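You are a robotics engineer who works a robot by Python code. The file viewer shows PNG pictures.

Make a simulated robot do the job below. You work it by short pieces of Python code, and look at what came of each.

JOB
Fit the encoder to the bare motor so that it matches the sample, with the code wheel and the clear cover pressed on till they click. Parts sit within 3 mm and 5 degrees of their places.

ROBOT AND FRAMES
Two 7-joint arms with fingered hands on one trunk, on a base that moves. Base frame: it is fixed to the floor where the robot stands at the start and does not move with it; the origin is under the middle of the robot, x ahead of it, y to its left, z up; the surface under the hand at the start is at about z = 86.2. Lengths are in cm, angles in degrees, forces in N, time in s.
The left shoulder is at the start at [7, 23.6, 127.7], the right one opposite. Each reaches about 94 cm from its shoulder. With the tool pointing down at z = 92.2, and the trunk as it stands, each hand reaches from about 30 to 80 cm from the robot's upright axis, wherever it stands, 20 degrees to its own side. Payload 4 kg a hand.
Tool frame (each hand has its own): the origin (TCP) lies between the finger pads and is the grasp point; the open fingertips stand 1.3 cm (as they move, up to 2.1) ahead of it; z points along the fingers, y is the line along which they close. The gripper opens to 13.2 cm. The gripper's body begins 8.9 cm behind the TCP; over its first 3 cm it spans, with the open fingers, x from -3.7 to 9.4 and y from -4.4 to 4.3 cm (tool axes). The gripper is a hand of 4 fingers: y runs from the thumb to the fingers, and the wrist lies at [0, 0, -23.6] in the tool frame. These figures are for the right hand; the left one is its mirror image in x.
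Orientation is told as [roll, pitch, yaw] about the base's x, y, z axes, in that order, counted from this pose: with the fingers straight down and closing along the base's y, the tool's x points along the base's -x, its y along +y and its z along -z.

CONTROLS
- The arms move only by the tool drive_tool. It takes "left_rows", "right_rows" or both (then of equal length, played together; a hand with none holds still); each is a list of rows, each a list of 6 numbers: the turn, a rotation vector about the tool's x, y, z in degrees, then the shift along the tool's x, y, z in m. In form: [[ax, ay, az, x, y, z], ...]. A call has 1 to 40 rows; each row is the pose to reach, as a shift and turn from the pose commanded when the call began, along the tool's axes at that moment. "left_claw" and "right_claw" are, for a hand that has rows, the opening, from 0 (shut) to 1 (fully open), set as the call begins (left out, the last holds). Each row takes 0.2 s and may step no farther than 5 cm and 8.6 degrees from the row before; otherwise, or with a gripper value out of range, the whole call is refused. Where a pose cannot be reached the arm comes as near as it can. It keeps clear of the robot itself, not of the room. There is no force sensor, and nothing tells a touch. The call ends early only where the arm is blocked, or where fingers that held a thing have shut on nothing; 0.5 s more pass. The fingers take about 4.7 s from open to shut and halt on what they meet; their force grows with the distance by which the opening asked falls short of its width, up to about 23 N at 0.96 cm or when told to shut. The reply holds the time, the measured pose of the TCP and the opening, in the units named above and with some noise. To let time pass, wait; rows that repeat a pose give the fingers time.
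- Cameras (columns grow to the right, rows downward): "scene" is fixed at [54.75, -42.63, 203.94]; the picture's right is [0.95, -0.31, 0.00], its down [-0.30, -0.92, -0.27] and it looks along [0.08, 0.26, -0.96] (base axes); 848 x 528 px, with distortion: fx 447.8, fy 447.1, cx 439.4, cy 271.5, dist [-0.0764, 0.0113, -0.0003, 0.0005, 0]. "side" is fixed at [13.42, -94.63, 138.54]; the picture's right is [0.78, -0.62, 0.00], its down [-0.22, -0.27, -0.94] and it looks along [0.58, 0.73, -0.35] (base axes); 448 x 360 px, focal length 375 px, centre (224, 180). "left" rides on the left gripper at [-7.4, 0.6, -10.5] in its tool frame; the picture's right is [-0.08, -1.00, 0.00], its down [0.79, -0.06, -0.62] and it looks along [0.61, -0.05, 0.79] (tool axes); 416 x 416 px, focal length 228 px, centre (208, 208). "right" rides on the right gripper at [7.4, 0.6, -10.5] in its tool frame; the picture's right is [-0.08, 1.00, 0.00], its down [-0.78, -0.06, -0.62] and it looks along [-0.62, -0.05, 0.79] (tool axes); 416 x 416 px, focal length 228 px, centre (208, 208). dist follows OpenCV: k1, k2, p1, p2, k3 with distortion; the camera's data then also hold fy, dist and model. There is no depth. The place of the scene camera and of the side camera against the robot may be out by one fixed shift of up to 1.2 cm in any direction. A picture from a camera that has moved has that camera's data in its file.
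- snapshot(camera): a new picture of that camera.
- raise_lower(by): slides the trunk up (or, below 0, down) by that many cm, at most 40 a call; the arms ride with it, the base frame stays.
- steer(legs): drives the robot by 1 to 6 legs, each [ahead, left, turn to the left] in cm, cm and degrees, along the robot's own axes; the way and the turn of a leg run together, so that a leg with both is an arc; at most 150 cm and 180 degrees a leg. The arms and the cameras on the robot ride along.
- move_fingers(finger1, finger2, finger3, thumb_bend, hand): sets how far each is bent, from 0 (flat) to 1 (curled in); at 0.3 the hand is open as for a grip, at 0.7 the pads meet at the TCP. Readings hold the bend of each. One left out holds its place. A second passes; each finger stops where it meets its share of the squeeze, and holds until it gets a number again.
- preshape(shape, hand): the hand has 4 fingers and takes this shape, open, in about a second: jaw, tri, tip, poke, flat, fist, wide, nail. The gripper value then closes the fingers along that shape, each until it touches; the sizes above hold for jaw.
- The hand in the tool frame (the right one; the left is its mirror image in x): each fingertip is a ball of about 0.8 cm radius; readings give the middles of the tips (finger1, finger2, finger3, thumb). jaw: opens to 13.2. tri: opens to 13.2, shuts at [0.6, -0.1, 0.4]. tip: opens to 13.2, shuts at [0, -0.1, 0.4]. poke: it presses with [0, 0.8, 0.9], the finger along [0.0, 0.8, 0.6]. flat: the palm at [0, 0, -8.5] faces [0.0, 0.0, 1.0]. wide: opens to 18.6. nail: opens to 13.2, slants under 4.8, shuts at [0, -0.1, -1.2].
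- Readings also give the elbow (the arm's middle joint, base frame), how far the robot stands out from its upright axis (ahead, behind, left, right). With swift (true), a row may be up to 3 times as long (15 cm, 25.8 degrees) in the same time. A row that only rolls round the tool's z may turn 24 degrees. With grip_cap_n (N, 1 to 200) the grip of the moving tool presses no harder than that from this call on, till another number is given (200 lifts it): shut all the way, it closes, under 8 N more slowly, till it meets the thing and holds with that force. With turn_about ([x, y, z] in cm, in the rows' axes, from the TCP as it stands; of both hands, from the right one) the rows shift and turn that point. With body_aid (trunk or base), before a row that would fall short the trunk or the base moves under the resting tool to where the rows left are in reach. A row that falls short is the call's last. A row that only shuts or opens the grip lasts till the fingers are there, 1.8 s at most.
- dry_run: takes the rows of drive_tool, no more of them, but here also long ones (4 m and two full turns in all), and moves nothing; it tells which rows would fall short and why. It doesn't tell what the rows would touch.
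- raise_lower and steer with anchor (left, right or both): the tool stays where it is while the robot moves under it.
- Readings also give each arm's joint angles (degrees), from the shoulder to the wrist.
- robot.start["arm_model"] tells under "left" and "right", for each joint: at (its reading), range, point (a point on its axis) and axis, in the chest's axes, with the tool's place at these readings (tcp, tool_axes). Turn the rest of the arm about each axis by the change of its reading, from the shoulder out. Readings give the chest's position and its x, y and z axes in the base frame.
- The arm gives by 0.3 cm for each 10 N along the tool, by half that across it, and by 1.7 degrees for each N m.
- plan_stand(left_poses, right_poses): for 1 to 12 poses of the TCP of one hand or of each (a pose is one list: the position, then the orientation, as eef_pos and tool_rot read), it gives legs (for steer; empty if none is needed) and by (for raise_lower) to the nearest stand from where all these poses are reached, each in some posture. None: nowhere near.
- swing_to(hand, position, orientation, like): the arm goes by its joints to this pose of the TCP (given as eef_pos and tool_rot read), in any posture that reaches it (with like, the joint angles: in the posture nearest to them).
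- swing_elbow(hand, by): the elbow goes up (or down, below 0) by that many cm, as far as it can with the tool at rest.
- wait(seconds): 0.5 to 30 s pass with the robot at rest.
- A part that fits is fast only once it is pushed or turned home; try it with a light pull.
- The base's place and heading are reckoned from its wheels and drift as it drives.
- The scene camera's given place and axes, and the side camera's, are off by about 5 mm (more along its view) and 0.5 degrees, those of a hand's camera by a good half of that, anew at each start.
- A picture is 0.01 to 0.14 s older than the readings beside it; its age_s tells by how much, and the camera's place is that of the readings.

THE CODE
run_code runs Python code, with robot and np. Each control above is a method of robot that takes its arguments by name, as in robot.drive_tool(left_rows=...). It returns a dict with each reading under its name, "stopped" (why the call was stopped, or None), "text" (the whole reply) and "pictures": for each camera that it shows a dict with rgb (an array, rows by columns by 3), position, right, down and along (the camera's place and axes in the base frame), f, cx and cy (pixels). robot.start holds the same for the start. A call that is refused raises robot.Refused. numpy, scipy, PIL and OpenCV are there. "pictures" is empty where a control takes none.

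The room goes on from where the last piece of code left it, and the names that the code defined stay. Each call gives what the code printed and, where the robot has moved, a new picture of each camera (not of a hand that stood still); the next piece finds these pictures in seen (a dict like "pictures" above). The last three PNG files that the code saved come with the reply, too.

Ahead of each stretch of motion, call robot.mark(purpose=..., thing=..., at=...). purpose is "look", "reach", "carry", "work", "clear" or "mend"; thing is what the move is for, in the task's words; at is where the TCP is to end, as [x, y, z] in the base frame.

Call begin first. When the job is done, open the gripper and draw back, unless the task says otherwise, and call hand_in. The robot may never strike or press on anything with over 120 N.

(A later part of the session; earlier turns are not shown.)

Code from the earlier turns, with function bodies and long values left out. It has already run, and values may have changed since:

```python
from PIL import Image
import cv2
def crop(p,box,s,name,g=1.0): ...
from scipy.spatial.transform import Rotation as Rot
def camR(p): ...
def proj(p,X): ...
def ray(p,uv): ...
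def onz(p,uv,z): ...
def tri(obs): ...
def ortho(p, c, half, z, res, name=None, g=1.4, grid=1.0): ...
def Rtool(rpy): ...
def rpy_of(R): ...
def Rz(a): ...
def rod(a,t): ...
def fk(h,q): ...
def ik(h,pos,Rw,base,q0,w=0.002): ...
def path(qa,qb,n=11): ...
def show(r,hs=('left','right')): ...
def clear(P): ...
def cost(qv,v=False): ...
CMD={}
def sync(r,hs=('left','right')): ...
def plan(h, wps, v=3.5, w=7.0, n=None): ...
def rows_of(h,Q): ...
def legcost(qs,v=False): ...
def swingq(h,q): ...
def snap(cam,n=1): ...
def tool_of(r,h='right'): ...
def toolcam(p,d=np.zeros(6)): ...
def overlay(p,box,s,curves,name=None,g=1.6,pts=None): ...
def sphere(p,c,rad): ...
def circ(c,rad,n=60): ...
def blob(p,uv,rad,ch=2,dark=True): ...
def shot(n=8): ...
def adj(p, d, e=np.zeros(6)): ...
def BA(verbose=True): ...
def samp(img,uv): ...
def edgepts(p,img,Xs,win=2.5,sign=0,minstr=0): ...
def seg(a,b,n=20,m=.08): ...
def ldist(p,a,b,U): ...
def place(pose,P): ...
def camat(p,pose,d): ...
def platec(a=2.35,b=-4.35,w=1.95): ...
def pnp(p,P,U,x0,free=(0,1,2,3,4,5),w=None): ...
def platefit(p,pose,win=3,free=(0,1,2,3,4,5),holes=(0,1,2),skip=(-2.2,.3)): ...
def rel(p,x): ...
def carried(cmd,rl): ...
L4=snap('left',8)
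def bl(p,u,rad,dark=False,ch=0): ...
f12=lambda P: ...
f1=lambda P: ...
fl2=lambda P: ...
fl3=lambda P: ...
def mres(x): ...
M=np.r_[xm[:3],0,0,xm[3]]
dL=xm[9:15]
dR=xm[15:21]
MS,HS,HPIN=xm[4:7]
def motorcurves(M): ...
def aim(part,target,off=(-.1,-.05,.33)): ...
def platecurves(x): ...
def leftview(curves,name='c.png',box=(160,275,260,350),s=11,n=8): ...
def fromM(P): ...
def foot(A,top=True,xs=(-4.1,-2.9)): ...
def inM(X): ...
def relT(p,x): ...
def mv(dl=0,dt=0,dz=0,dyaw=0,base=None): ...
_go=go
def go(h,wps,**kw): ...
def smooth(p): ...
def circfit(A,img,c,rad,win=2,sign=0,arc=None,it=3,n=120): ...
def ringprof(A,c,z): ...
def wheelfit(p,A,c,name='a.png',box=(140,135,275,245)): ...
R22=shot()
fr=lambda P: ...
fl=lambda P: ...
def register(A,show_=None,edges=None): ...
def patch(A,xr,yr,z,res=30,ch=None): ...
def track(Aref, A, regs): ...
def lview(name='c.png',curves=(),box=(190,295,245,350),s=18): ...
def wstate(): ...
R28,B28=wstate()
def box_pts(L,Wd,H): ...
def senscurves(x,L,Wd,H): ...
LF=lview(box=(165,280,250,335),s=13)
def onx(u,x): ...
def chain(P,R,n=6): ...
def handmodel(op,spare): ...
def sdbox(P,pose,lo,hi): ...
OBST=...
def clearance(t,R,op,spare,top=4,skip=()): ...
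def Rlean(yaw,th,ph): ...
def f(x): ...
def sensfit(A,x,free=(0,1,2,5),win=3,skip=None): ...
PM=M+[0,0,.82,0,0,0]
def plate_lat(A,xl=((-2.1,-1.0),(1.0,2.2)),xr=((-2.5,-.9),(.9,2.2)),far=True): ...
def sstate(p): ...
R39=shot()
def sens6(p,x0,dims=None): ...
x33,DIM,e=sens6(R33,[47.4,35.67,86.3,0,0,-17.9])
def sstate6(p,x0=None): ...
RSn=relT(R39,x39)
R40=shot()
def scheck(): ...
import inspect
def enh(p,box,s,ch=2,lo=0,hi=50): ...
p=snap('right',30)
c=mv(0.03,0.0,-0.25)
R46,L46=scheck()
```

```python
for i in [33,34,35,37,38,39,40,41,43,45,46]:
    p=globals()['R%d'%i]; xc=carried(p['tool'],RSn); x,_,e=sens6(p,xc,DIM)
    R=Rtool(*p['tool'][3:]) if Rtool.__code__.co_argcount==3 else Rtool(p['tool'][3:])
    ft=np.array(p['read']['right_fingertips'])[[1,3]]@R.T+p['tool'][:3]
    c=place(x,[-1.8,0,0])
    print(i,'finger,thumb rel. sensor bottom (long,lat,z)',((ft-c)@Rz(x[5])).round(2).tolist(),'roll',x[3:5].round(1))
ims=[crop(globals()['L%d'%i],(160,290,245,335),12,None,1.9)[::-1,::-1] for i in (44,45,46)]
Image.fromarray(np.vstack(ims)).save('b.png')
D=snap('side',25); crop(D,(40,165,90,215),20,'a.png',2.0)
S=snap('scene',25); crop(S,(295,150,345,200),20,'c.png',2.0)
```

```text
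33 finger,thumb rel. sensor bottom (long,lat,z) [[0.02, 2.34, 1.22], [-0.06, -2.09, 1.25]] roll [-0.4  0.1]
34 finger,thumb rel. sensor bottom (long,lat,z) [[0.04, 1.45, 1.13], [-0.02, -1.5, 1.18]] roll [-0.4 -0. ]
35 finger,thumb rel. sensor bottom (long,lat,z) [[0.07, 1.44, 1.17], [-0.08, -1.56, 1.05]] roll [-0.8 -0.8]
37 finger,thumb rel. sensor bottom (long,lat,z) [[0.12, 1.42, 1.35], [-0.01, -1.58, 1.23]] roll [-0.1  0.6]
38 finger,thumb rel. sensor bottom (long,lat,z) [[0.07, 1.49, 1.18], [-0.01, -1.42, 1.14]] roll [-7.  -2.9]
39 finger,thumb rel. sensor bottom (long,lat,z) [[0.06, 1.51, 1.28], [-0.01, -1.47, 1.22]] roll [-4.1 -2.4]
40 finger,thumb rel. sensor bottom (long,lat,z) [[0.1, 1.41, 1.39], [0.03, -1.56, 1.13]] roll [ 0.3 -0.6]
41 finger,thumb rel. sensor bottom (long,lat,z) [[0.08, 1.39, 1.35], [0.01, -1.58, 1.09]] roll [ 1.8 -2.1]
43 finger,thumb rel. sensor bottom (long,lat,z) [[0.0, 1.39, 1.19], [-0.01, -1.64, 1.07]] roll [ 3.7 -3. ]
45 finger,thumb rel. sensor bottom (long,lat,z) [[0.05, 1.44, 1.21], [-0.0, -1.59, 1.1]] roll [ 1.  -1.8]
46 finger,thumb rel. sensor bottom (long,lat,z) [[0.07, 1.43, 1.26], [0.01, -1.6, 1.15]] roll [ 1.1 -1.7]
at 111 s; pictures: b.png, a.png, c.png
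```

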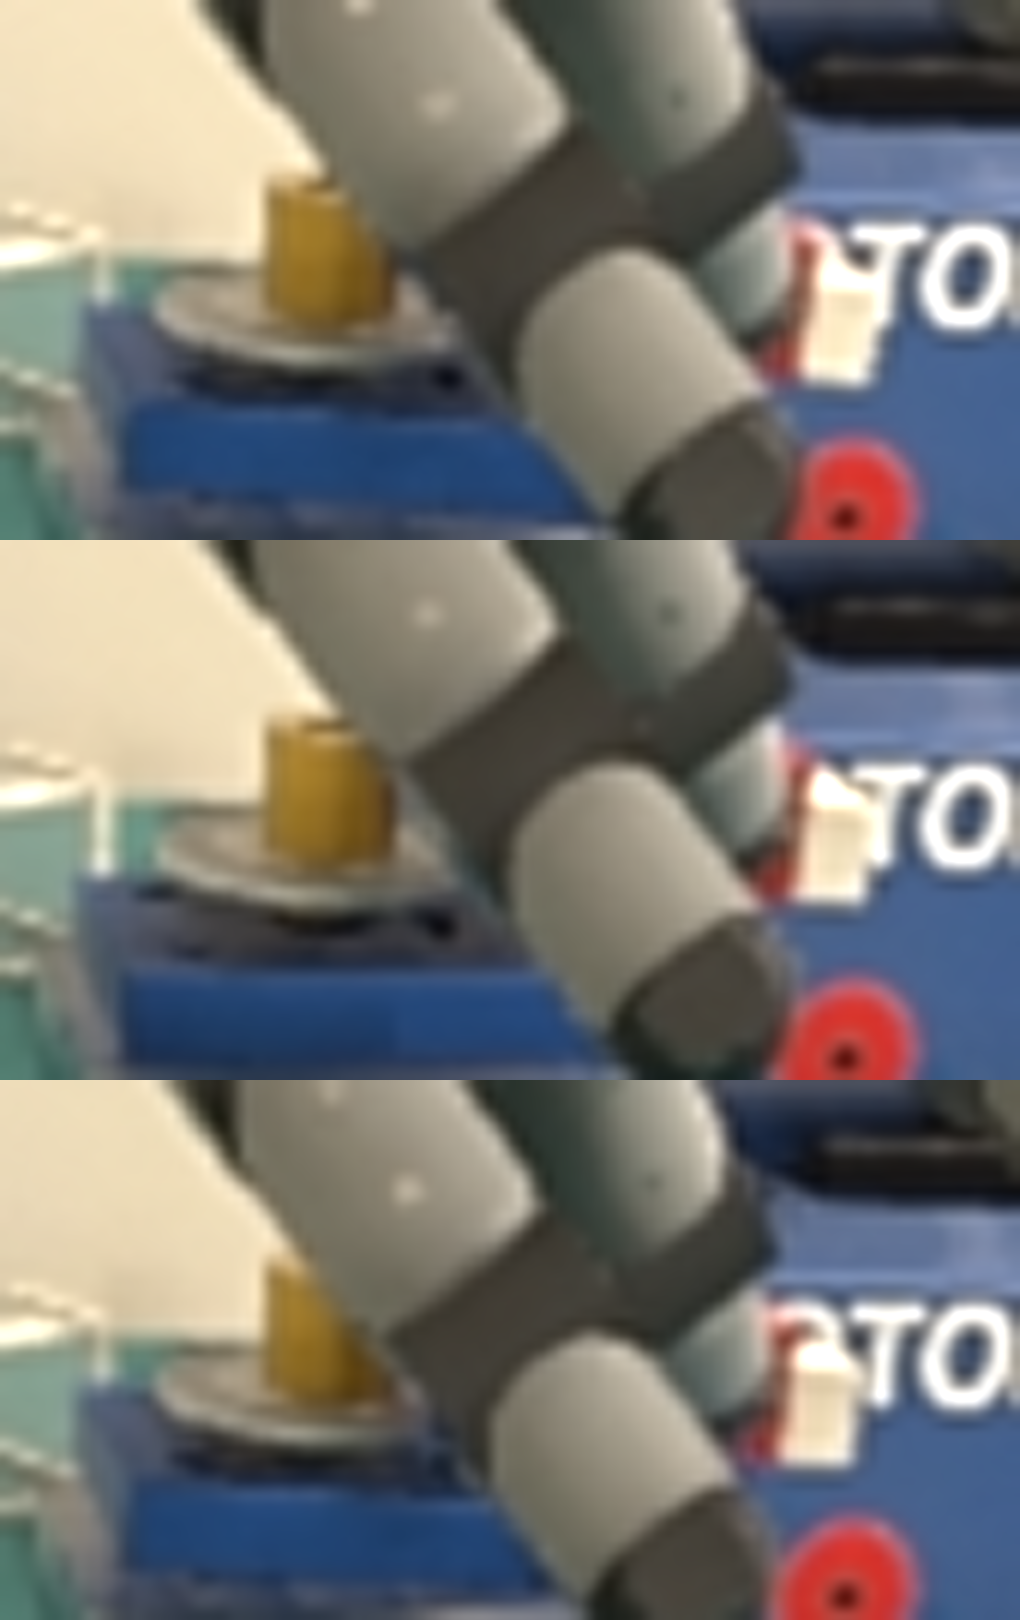

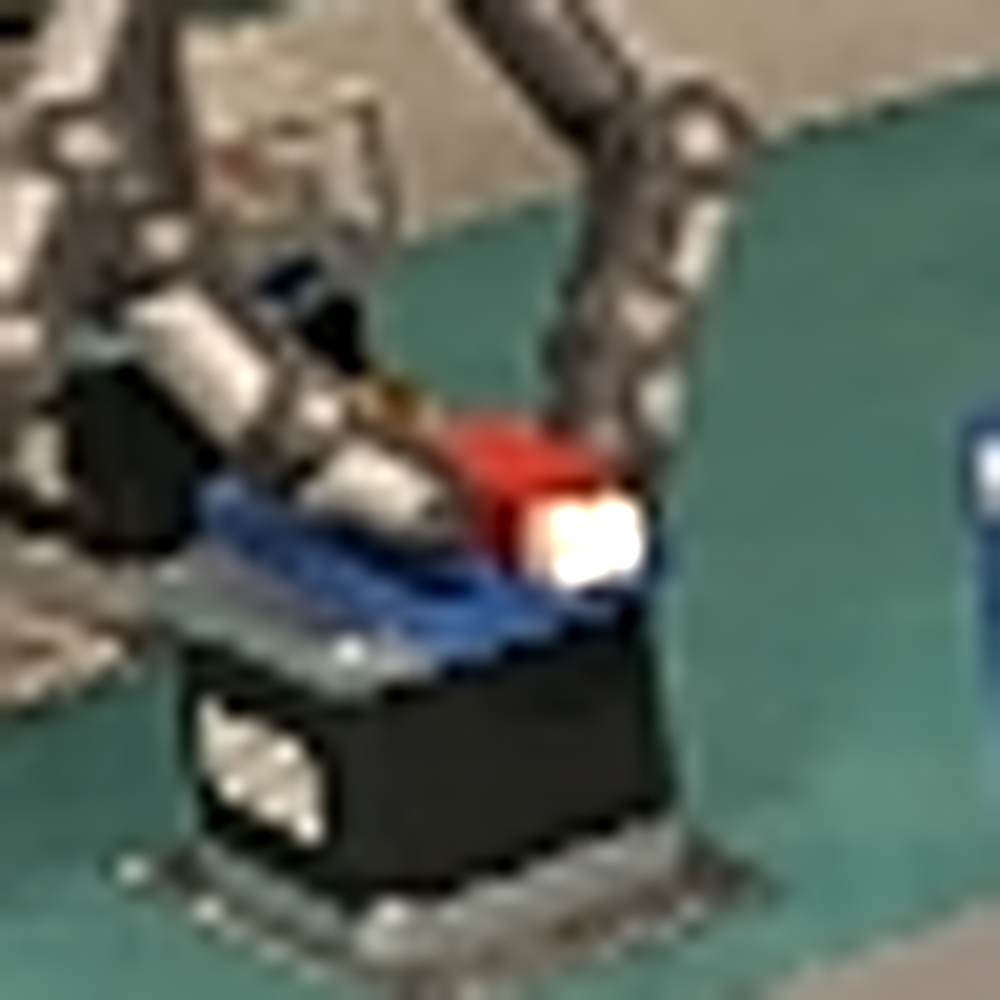

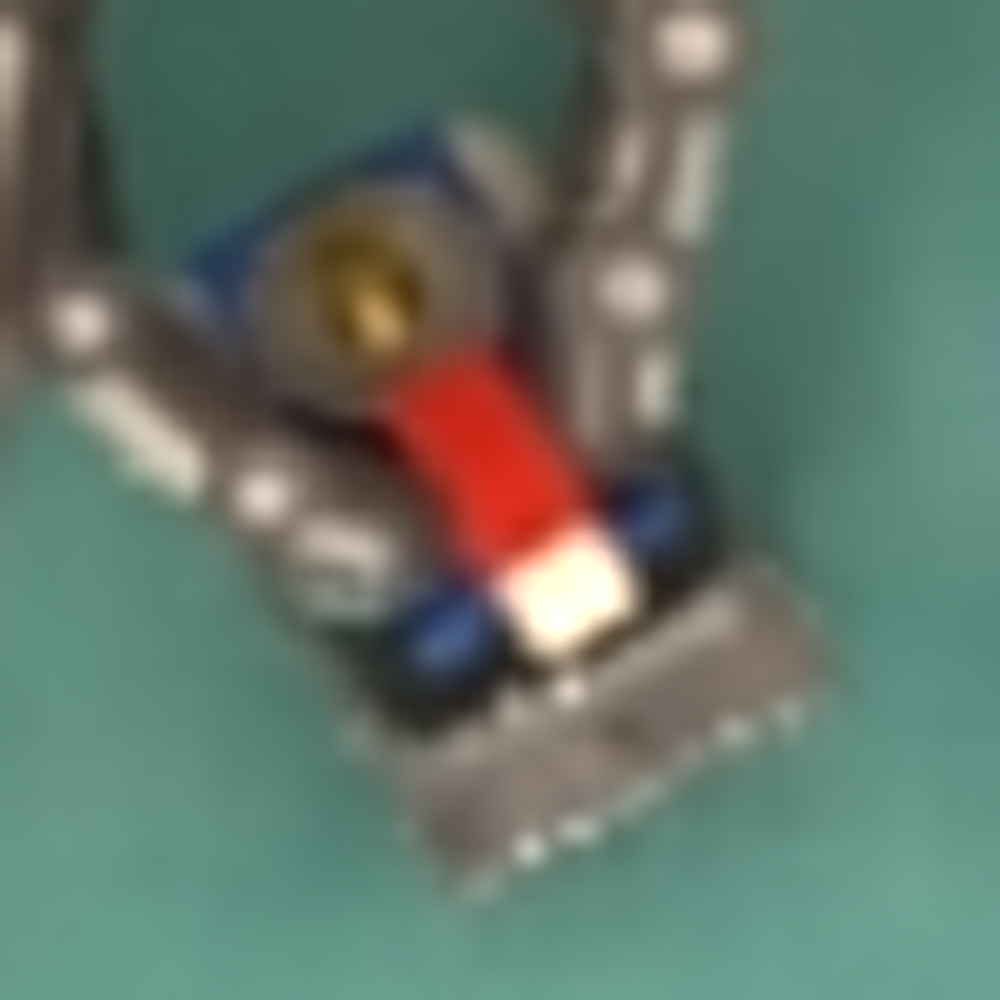

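```python
def redbox(p,pad=14):
    F=p['F']; m=((F[...,0]>1.9*F[...,1])&(F[...,0]>1.9*F[...,2])&(F[...,0]>40)).astype(np.uint8)
    n,lab,st,ce=cv2.connectedComponentsWithStats(m); return [(st[i].tolist()) for i in range(1,n) if st[i,4]>25]
for n in ['R1','R2','R3','R11','R12','R16','R17','R22','R28','R29','R30','R31','R32','L1','L2','L3','L4','LF','LG']:
    try: print(n,redbox(globals()[n]))
    except Exception as e: print(n,e)
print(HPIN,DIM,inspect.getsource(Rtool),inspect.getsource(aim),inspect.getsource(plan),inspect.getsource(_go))
```

```text
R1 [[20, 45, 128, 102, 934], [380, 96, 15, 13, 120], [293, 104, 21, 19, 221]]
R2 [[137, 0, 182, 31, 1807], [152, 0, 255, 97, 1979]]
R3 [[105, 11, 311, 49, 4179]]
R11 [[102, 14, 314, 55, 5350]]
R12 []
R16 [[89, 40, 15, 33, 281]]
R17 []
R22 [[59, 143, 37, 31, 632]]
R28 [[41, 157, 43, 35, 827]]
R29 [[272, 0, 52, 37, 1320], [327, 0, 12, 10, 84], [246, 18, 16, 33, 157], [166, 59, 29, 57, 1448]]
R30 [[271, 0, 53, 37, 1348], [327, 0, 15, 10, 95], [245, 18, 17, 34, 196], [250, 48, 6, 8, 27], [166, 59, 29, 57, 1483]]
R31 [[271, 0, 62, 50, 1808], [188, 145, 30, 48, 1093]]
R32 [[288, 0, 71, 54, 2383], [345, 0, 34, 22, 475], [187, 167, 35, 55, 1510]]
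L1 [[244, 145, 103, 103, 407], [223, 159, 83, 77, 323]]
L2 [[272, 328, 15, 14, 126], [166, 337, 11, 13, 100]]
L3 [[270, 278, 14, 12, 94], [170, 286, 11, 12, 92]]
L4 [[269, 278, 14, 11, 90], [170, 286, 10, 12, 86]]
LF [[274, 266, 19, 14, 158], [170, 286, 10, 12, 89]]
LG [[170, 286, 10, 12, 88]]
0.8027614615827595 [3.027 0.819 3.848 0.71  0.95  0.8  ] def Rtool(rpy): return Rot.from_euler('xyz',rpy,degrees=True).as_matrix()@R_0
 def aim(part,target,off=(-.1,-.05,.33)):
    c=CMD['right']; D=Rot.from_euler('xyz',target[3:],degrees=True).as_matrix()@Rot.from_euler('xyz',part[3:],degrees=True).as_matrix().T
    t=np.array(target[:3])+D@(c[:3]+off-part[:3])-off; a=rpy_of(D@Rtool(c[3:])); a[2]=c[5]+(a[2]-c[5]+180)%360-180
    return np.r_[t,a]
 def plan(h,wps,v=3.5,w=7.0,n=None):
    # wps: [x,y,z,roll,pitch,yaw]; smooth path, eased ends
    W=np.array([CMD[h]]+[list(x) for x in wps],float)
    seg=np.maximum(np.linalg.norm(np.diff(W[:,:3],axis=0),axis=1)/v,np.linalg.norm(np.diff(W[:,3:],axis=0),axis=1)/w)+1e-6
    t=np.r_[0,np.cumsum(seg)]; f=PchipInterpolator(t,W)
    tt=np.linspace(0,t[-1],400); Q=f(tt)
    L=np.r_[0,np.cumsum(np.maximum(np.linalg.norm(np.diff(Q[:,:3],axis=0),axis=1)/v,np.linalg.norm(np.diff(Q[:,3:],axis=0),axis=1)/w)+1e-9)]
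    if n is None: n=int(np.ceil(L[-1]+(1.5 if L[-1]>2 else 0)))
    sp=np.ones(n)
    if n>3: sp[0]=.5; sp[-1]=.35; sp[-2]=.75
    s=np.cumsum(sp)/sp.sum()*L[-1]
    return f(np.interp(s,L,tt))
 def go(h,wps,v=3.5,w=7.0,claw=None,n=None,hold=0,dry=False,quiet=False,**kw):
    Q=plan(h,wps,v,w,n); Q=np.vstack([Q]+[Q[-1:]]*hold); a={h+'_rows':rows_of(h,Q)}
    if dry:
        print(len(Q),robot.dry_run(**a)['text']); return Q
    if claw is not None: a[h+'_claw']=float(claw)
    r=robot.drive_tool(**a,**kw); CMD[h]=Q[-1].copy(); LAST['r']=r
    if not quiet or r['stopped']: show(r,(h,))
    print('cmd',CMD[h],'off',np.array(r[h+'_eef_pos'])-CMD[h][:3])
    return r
at 111 s; pictures: none, as the robot has not moved
```

```python
a=crop(R28,(30,145,100,205),10,None,2.4); b=crop(R22,(45,128,115,188),10,None,2.4)
Image.fromarray(np.hstack([a,b])).save('a.png')
ims=[crop(L4,(262,270,292,296),22,None,2.2)[::-1,::-1],crop(LF,(268,260,298,286),22,None,2.2)[::-1,::-1]]
Image.fromarray(np.hstack(ims)).save('b.png')
l=snap('left',30); Image.fromarray(crop(l,(150,220,416,400),5,None,1.8)[::-1,::-1]).save('c.png')
```

```text
at 111 s; pictures: a.png, b.png, c.png
```

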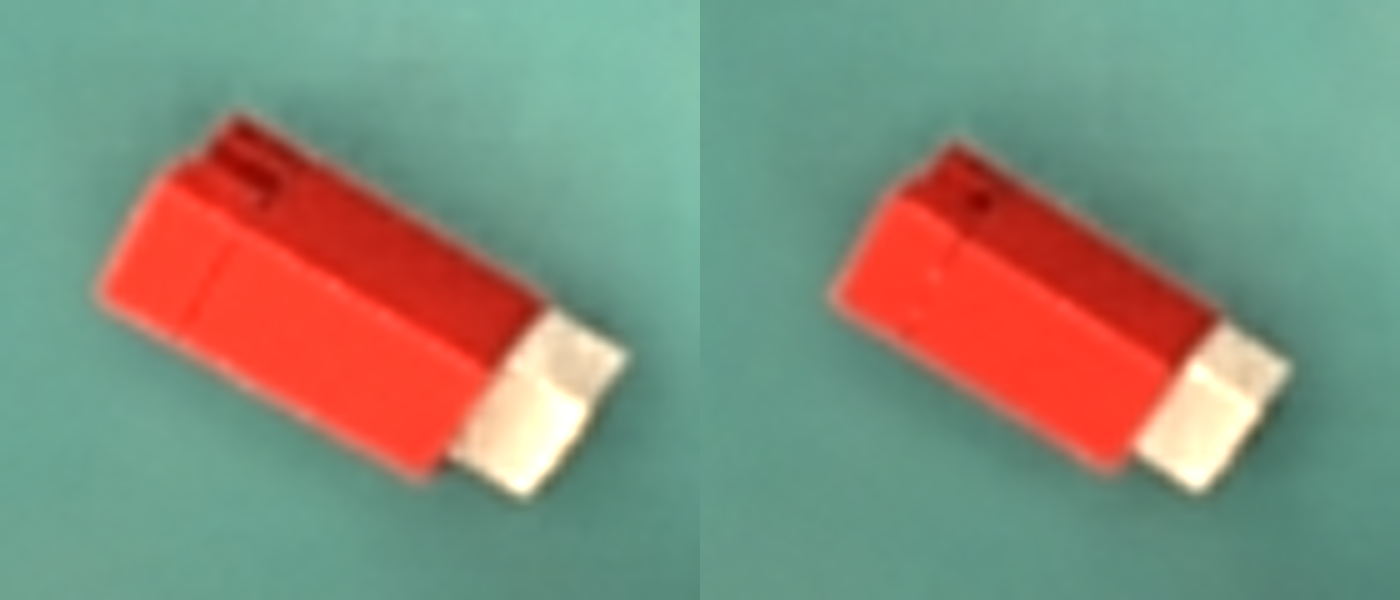

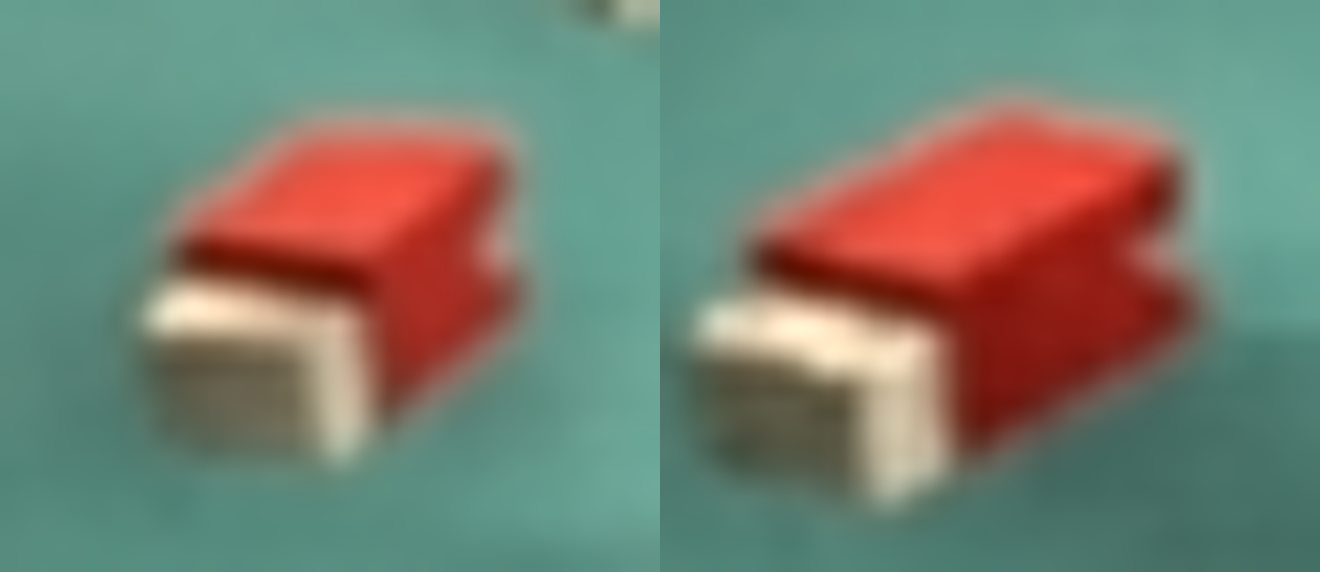

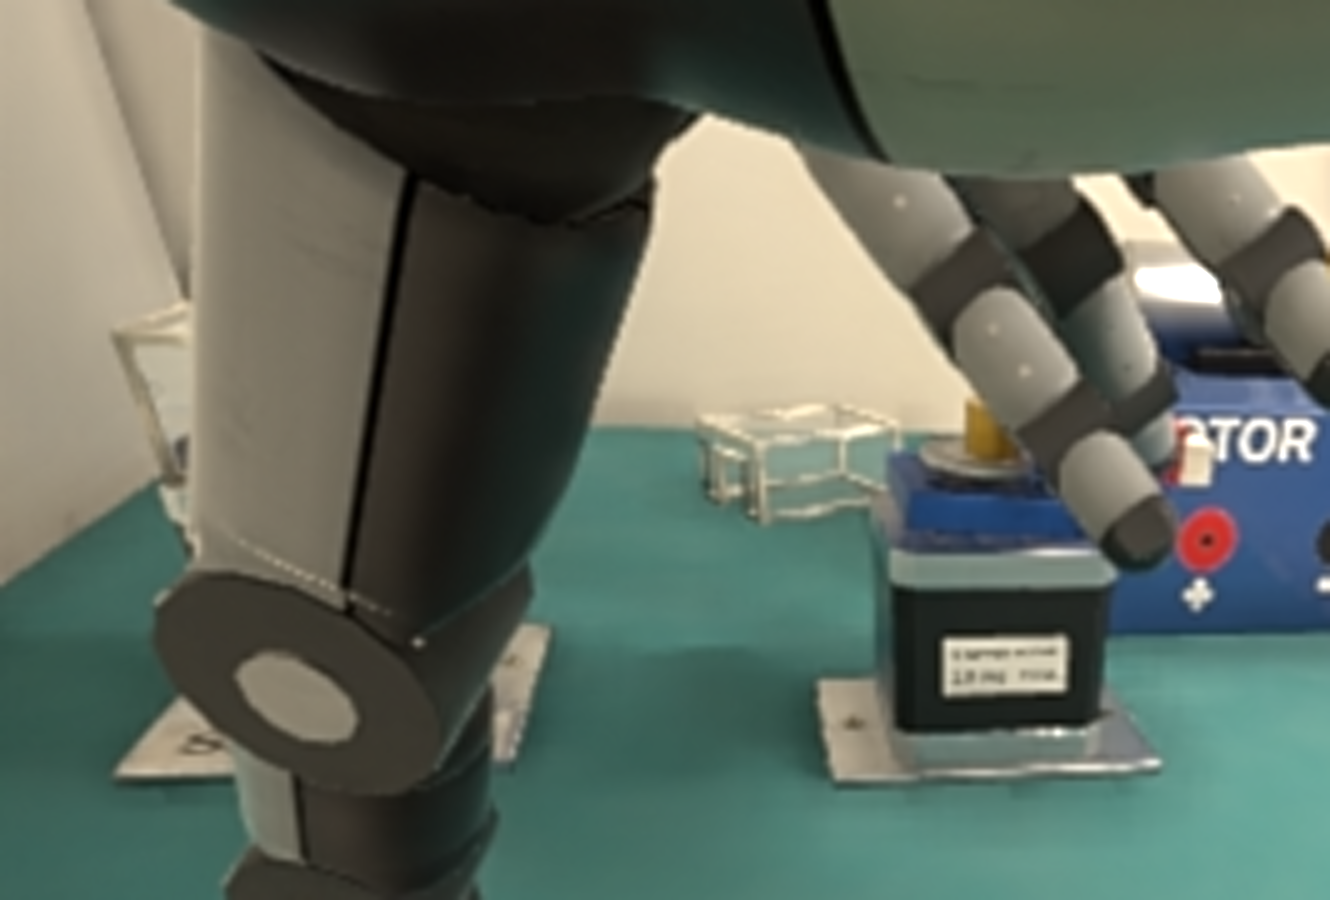

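```python
x46,_,_=sens6(R46,carried(R46['tool'],RSn),DIM)
RS46=relT(R46['tool'],x46); print(carried(R46['tool'],RS46),x46)
def turned(p,x,rv,d=(0,0,0),pt=(-1.8,0,0)):
    D=Rot.from_rotvec(Rz(M[5])@np.array(rv,float),degrees=True).as_matrix(); c=CMD['right']
    v=p['tool'][:3]-place(x,list(pt)); a=rpy_of(D@Rtool(c[3:]))
    return np.r_[c[:3]+D@v-v+Rz(M[5])@np.array(d,float),a]
c=turned(R46,x46,[-3.5,3.5,-0.4],(0,0.06,-0.03)); print(c)
print(carried(c,RS46)[3:]-M[3:],carried(CMD['right'],RS46)[3:]-M[3:])
go('right',[c],n=4,dry=True)
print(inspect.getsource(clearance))
```

```text
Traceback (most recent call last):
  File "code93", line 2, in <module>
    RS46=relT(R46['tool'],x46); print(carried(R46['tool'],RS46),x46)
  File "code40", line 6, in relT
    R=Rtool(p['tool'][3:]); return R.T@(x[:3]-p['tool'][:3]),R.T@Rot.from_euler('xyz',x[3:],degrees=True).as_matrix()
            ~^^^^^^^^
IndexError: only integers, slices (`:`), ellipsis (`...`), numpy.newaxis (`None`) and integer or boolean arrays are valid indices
at 111 s; pictures: none, as the robot has not moved
```

```python
RS46=relT(R46,x46); print(carried(R46['tool'],RS46),x46)
def turned(p,x,rv,d=(0,0,0),pt=(-1.8,0,0)):
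    D=Rot.from_rotvec(Rz(M[5])@np.array(rv,float),degrees=True).as_matrix(); c=CMD['right']
    v=p['tool'][:3]-place(x,list(pt)); a=rpy_of(D@Rtool(c[3:]))
    return np.r_[c[:3]+D@v-v+Rz(M[5])@np.array(d,float),a]
c=turned(R46,x46,[-3.5,3.5,-0.4],(0,0.06,-0.03)); print(c)
print(carried(c,RS46)[3:]-M[3:],carried(CMD['right'],RS46)[3:]-M[3:])
go('right',[c],n=4,dry=True)
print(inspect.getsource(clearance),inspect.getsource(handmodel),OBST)
```

```text
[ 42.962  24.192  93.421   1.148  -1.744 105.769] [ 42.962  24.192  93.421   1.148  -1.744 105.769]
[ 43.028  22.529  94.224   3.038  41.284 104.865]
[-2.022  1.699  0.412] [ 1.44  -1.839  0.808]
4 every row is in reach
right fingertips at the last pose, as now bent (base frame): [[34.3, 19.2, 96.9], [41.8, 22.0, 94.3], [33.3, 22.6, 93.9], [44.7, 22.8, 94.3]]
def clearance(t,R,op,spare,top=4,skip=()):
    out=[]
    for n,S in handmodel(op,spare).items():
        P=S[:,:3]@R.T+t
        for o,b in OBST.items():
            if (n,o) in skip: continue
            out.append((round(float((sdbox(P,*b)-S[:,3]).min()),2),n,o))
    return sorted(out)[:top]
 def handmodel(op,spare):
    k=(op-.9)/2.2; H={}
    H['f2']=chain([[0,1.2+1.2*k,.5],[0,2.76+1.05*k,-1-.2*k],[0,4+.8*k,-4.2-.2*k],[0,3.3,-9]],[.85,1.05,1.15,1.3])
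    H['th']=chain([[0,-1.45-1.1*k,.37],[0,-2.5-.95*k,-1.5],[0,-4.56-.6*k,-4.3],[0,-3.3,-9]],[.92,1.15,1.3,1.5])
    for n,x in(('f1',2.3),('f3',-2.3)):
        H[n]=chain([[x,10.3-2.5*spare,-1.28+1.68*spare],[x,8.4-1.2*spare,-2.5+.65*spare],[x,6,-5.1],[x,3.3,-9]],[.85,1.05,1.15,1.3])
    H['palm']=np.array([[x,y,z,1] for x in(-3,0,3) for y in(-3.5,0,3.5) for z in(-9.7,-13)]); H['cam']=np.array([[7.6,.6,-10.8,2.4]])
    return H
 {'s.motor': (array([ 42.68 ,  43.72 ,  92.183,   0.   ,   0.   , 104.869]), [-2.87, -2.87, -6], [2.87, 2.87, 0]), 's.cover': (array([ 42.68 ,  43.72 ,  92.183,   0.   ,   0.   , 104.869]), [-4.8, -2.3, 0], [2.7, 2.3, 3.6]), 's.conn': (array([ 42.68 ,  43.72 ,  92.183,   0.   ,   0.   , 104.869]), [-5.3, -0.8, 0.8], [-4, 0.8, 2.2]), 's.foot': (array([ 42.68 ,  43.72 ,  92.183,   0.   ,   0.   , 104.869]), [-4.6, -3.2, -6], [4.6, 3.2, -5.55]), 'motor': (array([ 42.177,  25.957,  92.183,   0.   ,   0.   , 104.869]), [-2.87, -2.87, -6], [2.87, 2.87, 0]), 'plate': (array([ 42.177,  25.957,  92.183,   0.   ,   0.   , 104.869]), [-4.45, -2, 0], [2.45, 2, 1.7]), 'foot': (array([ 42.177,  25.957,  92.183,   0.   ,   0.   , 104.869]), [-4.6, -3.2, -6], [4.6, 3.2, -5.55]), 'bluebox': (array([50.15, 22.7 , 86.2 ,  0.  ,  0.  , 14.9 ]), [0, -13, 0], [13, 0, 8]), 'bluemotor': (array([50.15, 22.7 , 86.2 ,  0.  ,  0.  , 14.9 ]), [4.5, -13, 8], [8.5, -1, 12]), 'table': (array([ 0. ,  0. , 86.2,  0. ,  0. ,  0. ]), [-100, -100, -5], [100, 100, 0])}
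at 111 s; pictures: scene, side
```

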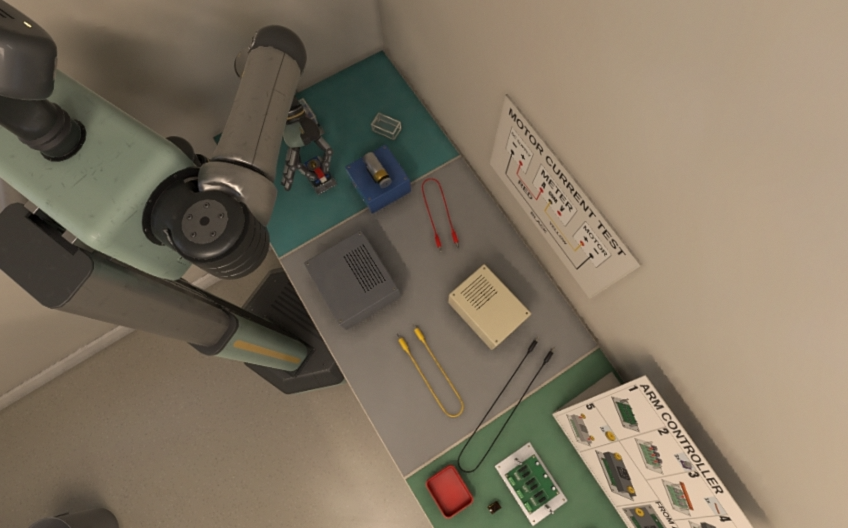

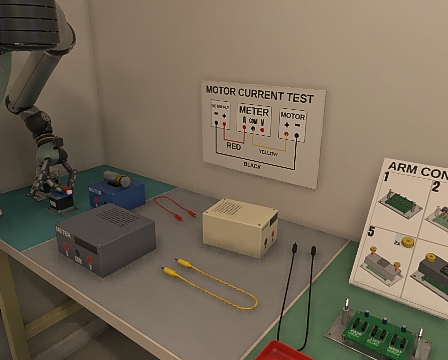

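```python
cl_=clearance(mv(1.0,0,0,base=c)[:3]+[0,.1,.4],Rtool(c[3:]),1.3,.5,6); print(cl_)
assert all(d>1 for d,n,o in cl_ if o not in('plate','motor'))
def scheck():
    p=shot(); A=adj(p,dR); x,_,e=sens6(p,carried(p['tool'],RS46),DIM)
    d=np.r_[fromM([0,-.05,1.55]),1.83]
    for w in (4,2): d,U=circfit(A,A['F'][...,0],d[:3],d[3],w,arc=[(0,125)])
    d=np.r_[inM(d[:3]),d[3]]; dz=(A['position'][2]-M[2]-1.55)*(1-1.835/d[3])
    f=lambda v:(inM(place(x,v))-[d[0],d[1],.82+dz]).round(3)
    print('front',f([0,0,0]),'grip',f([-1.8,0,0]),'rear',f([-3,0,0]),(x[3:]-M[3:]).round(1),'in grip',(x-carried(p['tool'],RS46)).round(2),'disc',d,e)
    crop(p,(135,135,275,305),7,'a.png',2.6)
    l=lview(box=(160,280,245,335),s=13,curves=platecurves(PM)[:1]); p['x']=x; return p,l
robot.mark(purpose='carry',thing='sensor',at=list(c[:3]))
go('right',[c],n=5,quiet=True)
R47,L47=scheck()
```

```text
[(-0.52, 'th', 'plate'), (-0.43, 'f2', 'plate'), (1.18, 'th', 'motor'), (1.27, 'f2', 'motor'), (3.86, 'f3', 'plate'), (4.41, 'f3', 'motor')]
cmd [ 43.028  22.529  94.224   3.038  41.284 104.865] off [ 0.002 -0.099  0.636]
tool by camera data [ 43.094  22.338  94.871   4.016  40.056 105.604] minus cmd [ 0.066 -0.191  0.648]
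front [-2.27  -0.002  0.345] grip [-4.07  -0.022  0.354] rear [-5.27  -0.035  0.36 ] [-1.9  0.3  0.6] in grip [ 0.    0.02  0.07 -0.59 -0.19  0.1 ] disc [-0.058 -0.074  1.55   1.837] 0.11
at 113 s; pictures: scene, right, side, a.png, c.png
```

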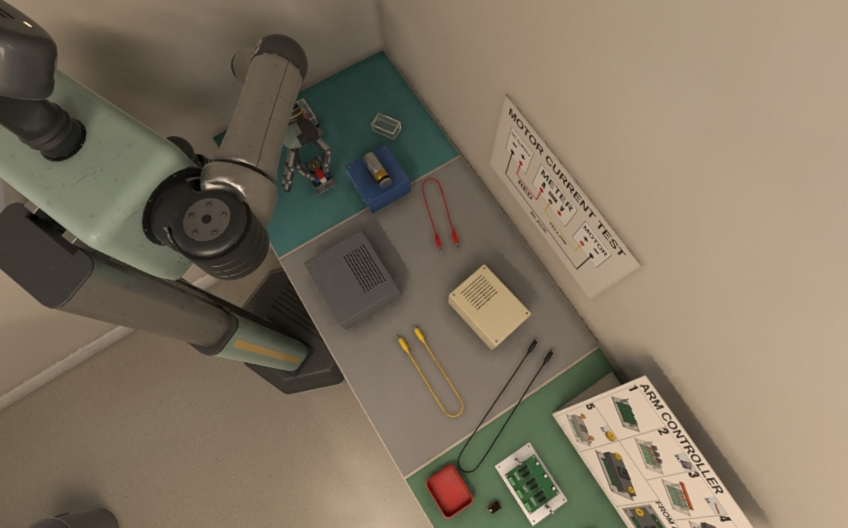

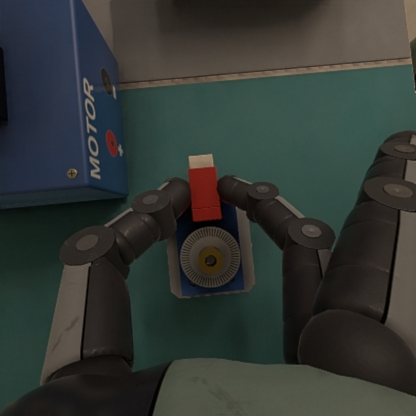

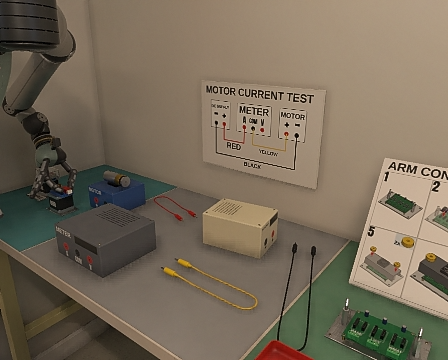

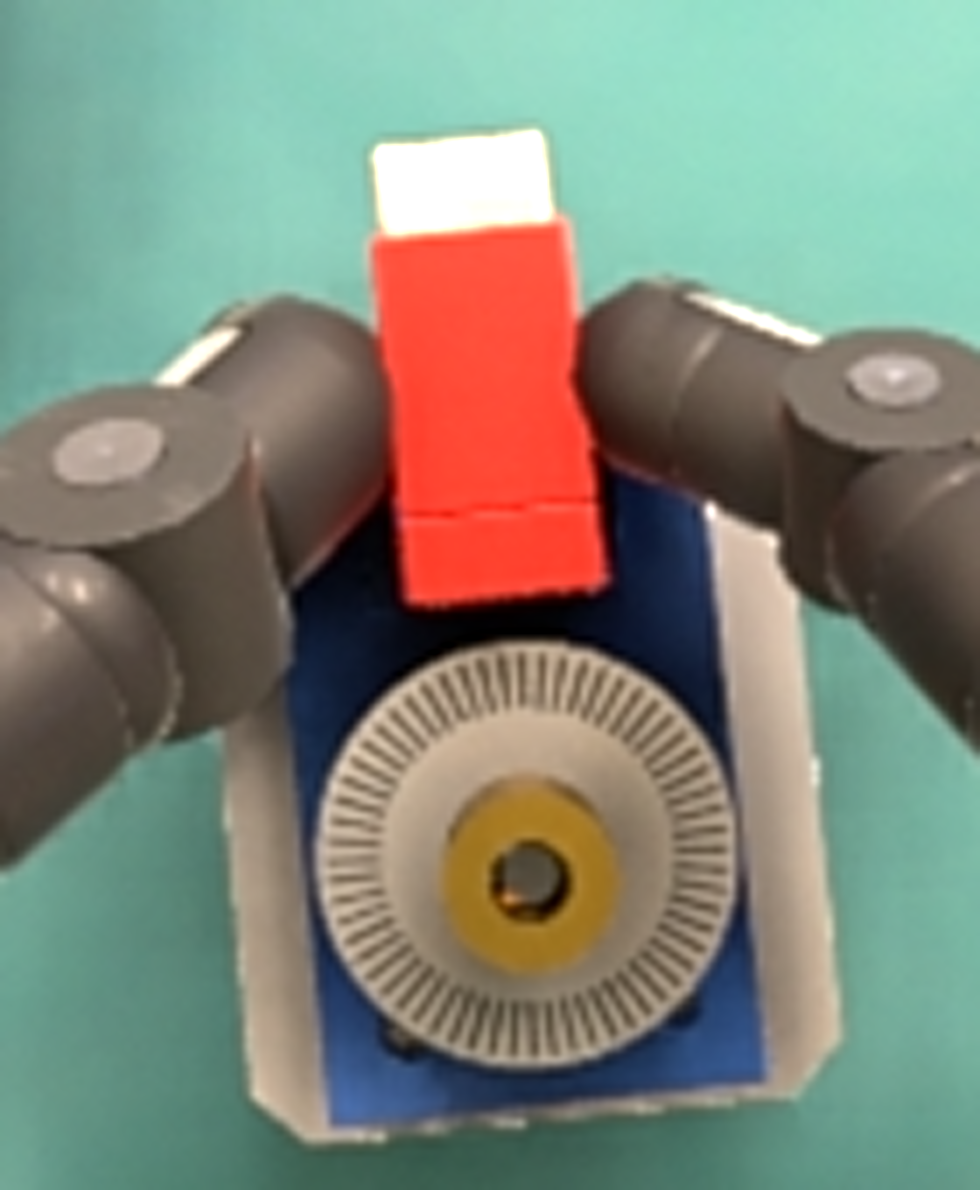

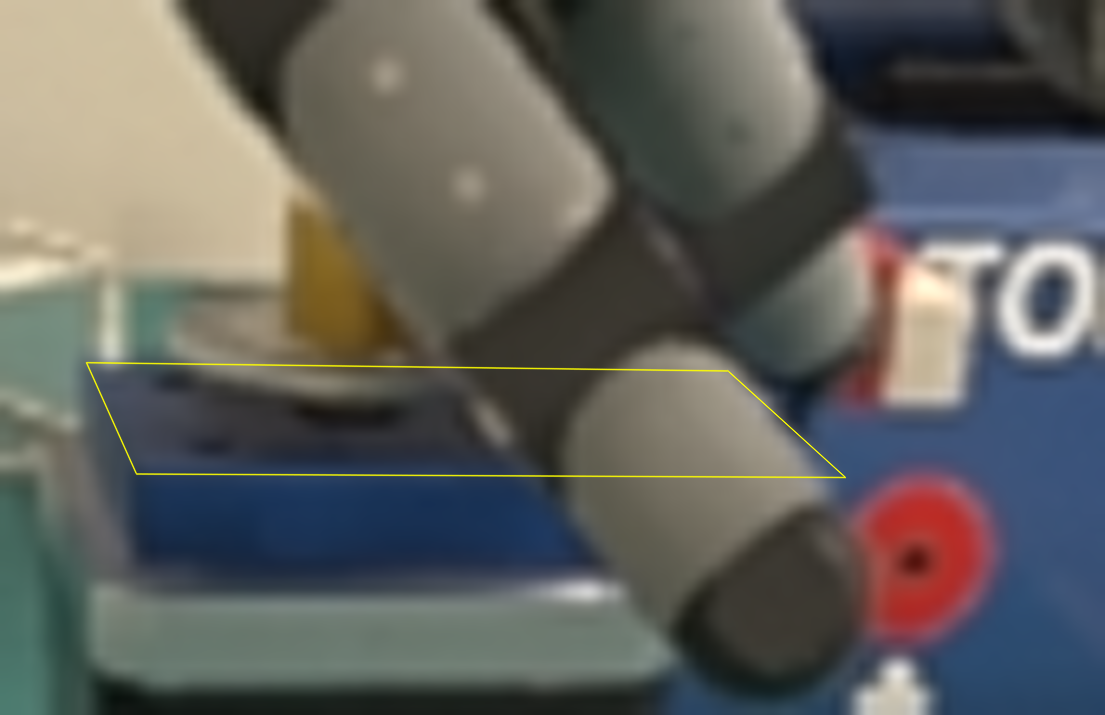

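```python
l=adj(snap('left',40),dL)
rail=lambda h:fromM(np.array([[-2.2,1.1,.82+h],[-4.41,1.1,.82+h],[-4.41,1.1,.82],[-2.2,1.1,.82]]))
x=R47['x']; side=place(x,np.array([[0,.82,0],[-3.03,.82,0],[-3.03,.82,1.3],[0,.82,1.3]]))
box=(166,292,192,320)
a=overlay(l,box,28,[],None,2.4)[::-1,::-1]; b=overlay(l,box,28,[rail(.3),side]+platecurves(PM)[:1],None,2.4)[::-1,::-1]
Image.fromarray(np.hstack([a,b])).save('b.png')
A=adj(R47,dR); print(plate_lat(A)); print(R47['read']['right_joint angles'])
p=snap('right',30)
Image.fromarray(np.vstack([enh(q,(175,195,245,240),12) for q in (R46,p)])).save('a.png')
```

```text
{'y0': np.float64(-0.112), 'yaw': np.float64(0.44), 'hw': np.float64(1.997)}
[86.2, -23.8, -136.8, 67.0, -83.6, 33.7, 17.6]
at 113 s; pictures: b.png, a.png
```

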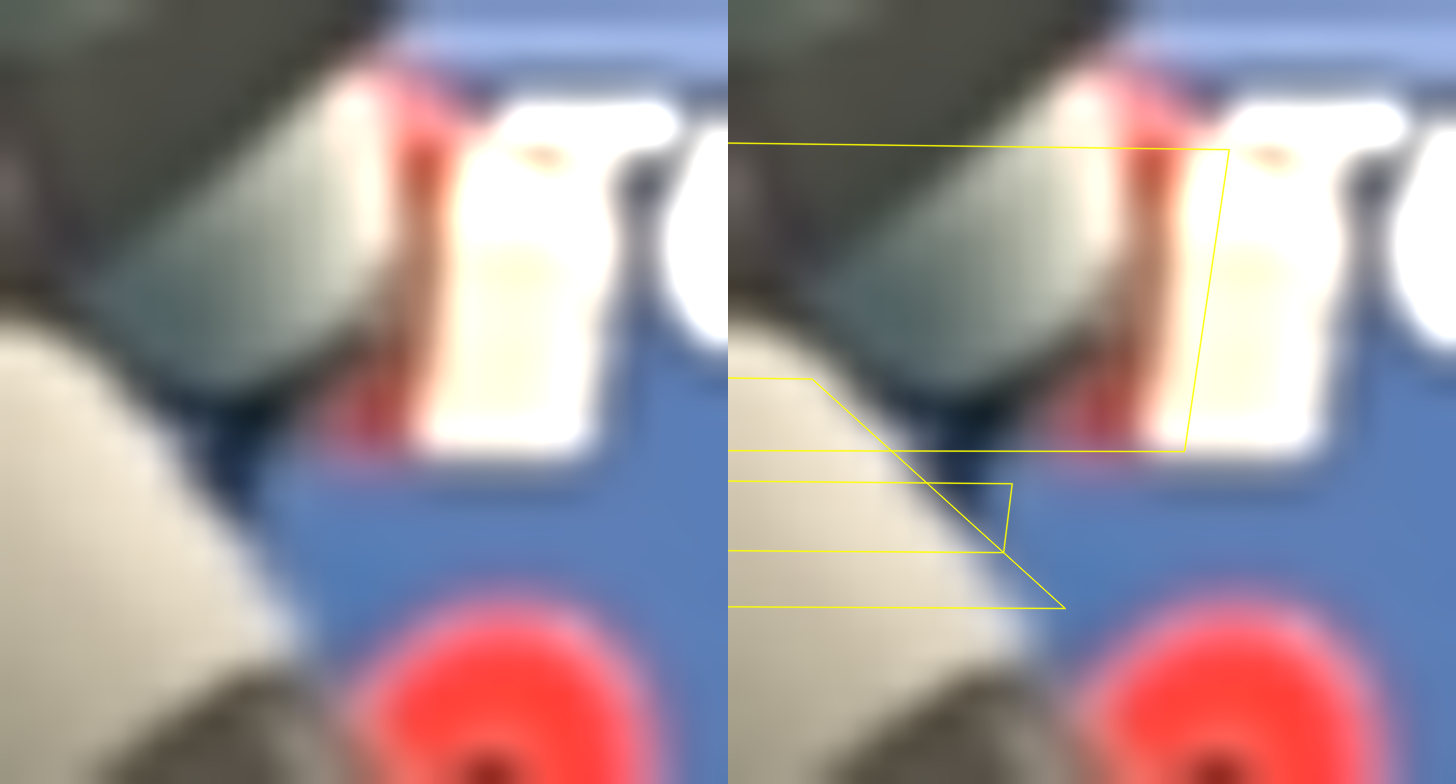

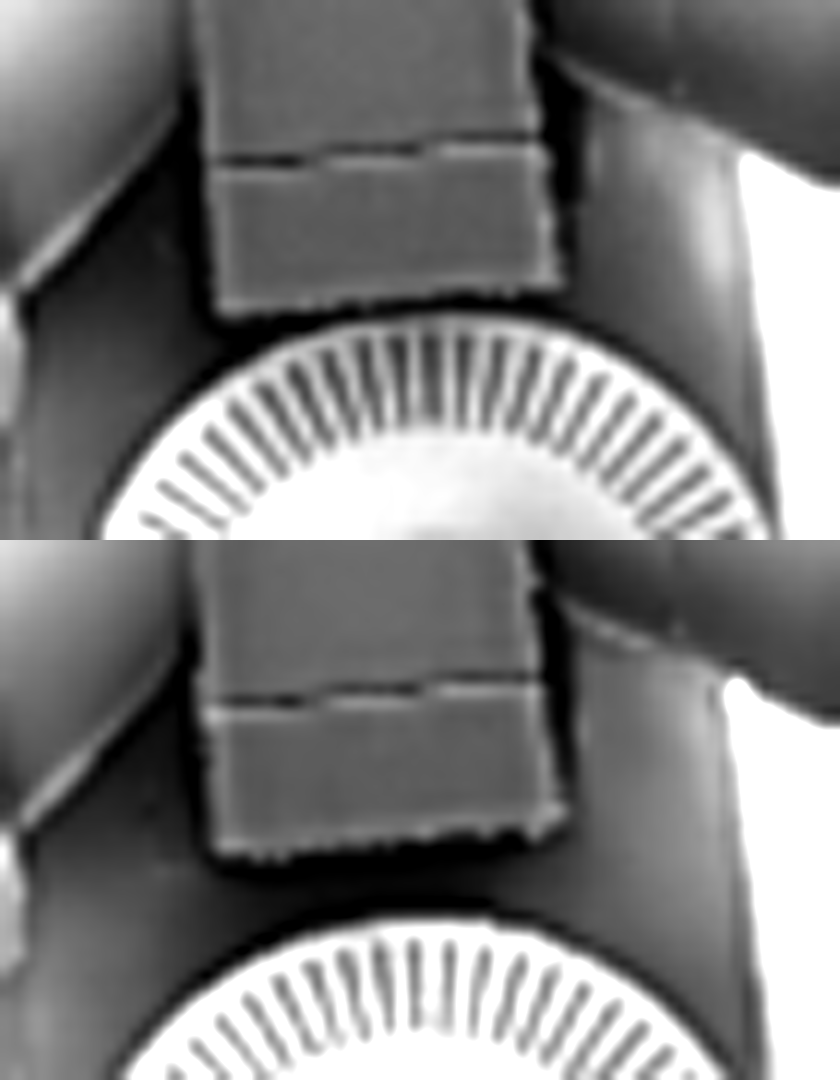

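```python
c=mv(0.22,-0.03,-0.14)
robot.mark(purpose='carry',thing='sensor',at=list(c[:3]))
go('right',[c],n=3,quiet=True)
R48,L48=scheck(); print(plate_lat(adj(R48,dR)))
```

```text
cmd [ 43.001  22.749  94.084   3.038  41.284 104.865] off [ 0.149 -0.279  0.576]
tool by camera data [ 43.25   22.361  94.82    4.328  39.374 105.786] minus cmd [ 0.249 -0.389  0.736]
front [-2.25  -0.116  0.266] grip [-4.05  -0.139  0.25 ] rear [-5.249 -0.154  0.239] [-1.6 -0.5  0.7] in grip [-0.    0.02  0.07 -0.57 -0.32  0.21] disc [-0.079 -0.106  1.55   1.843] 0.12
{'y0': np.float64(-0.152), 'yaw': np.float64(0.84), 'hw': np.float64(2.003)}
at 114 s; pictures: scene, side, a.png, c.png
```

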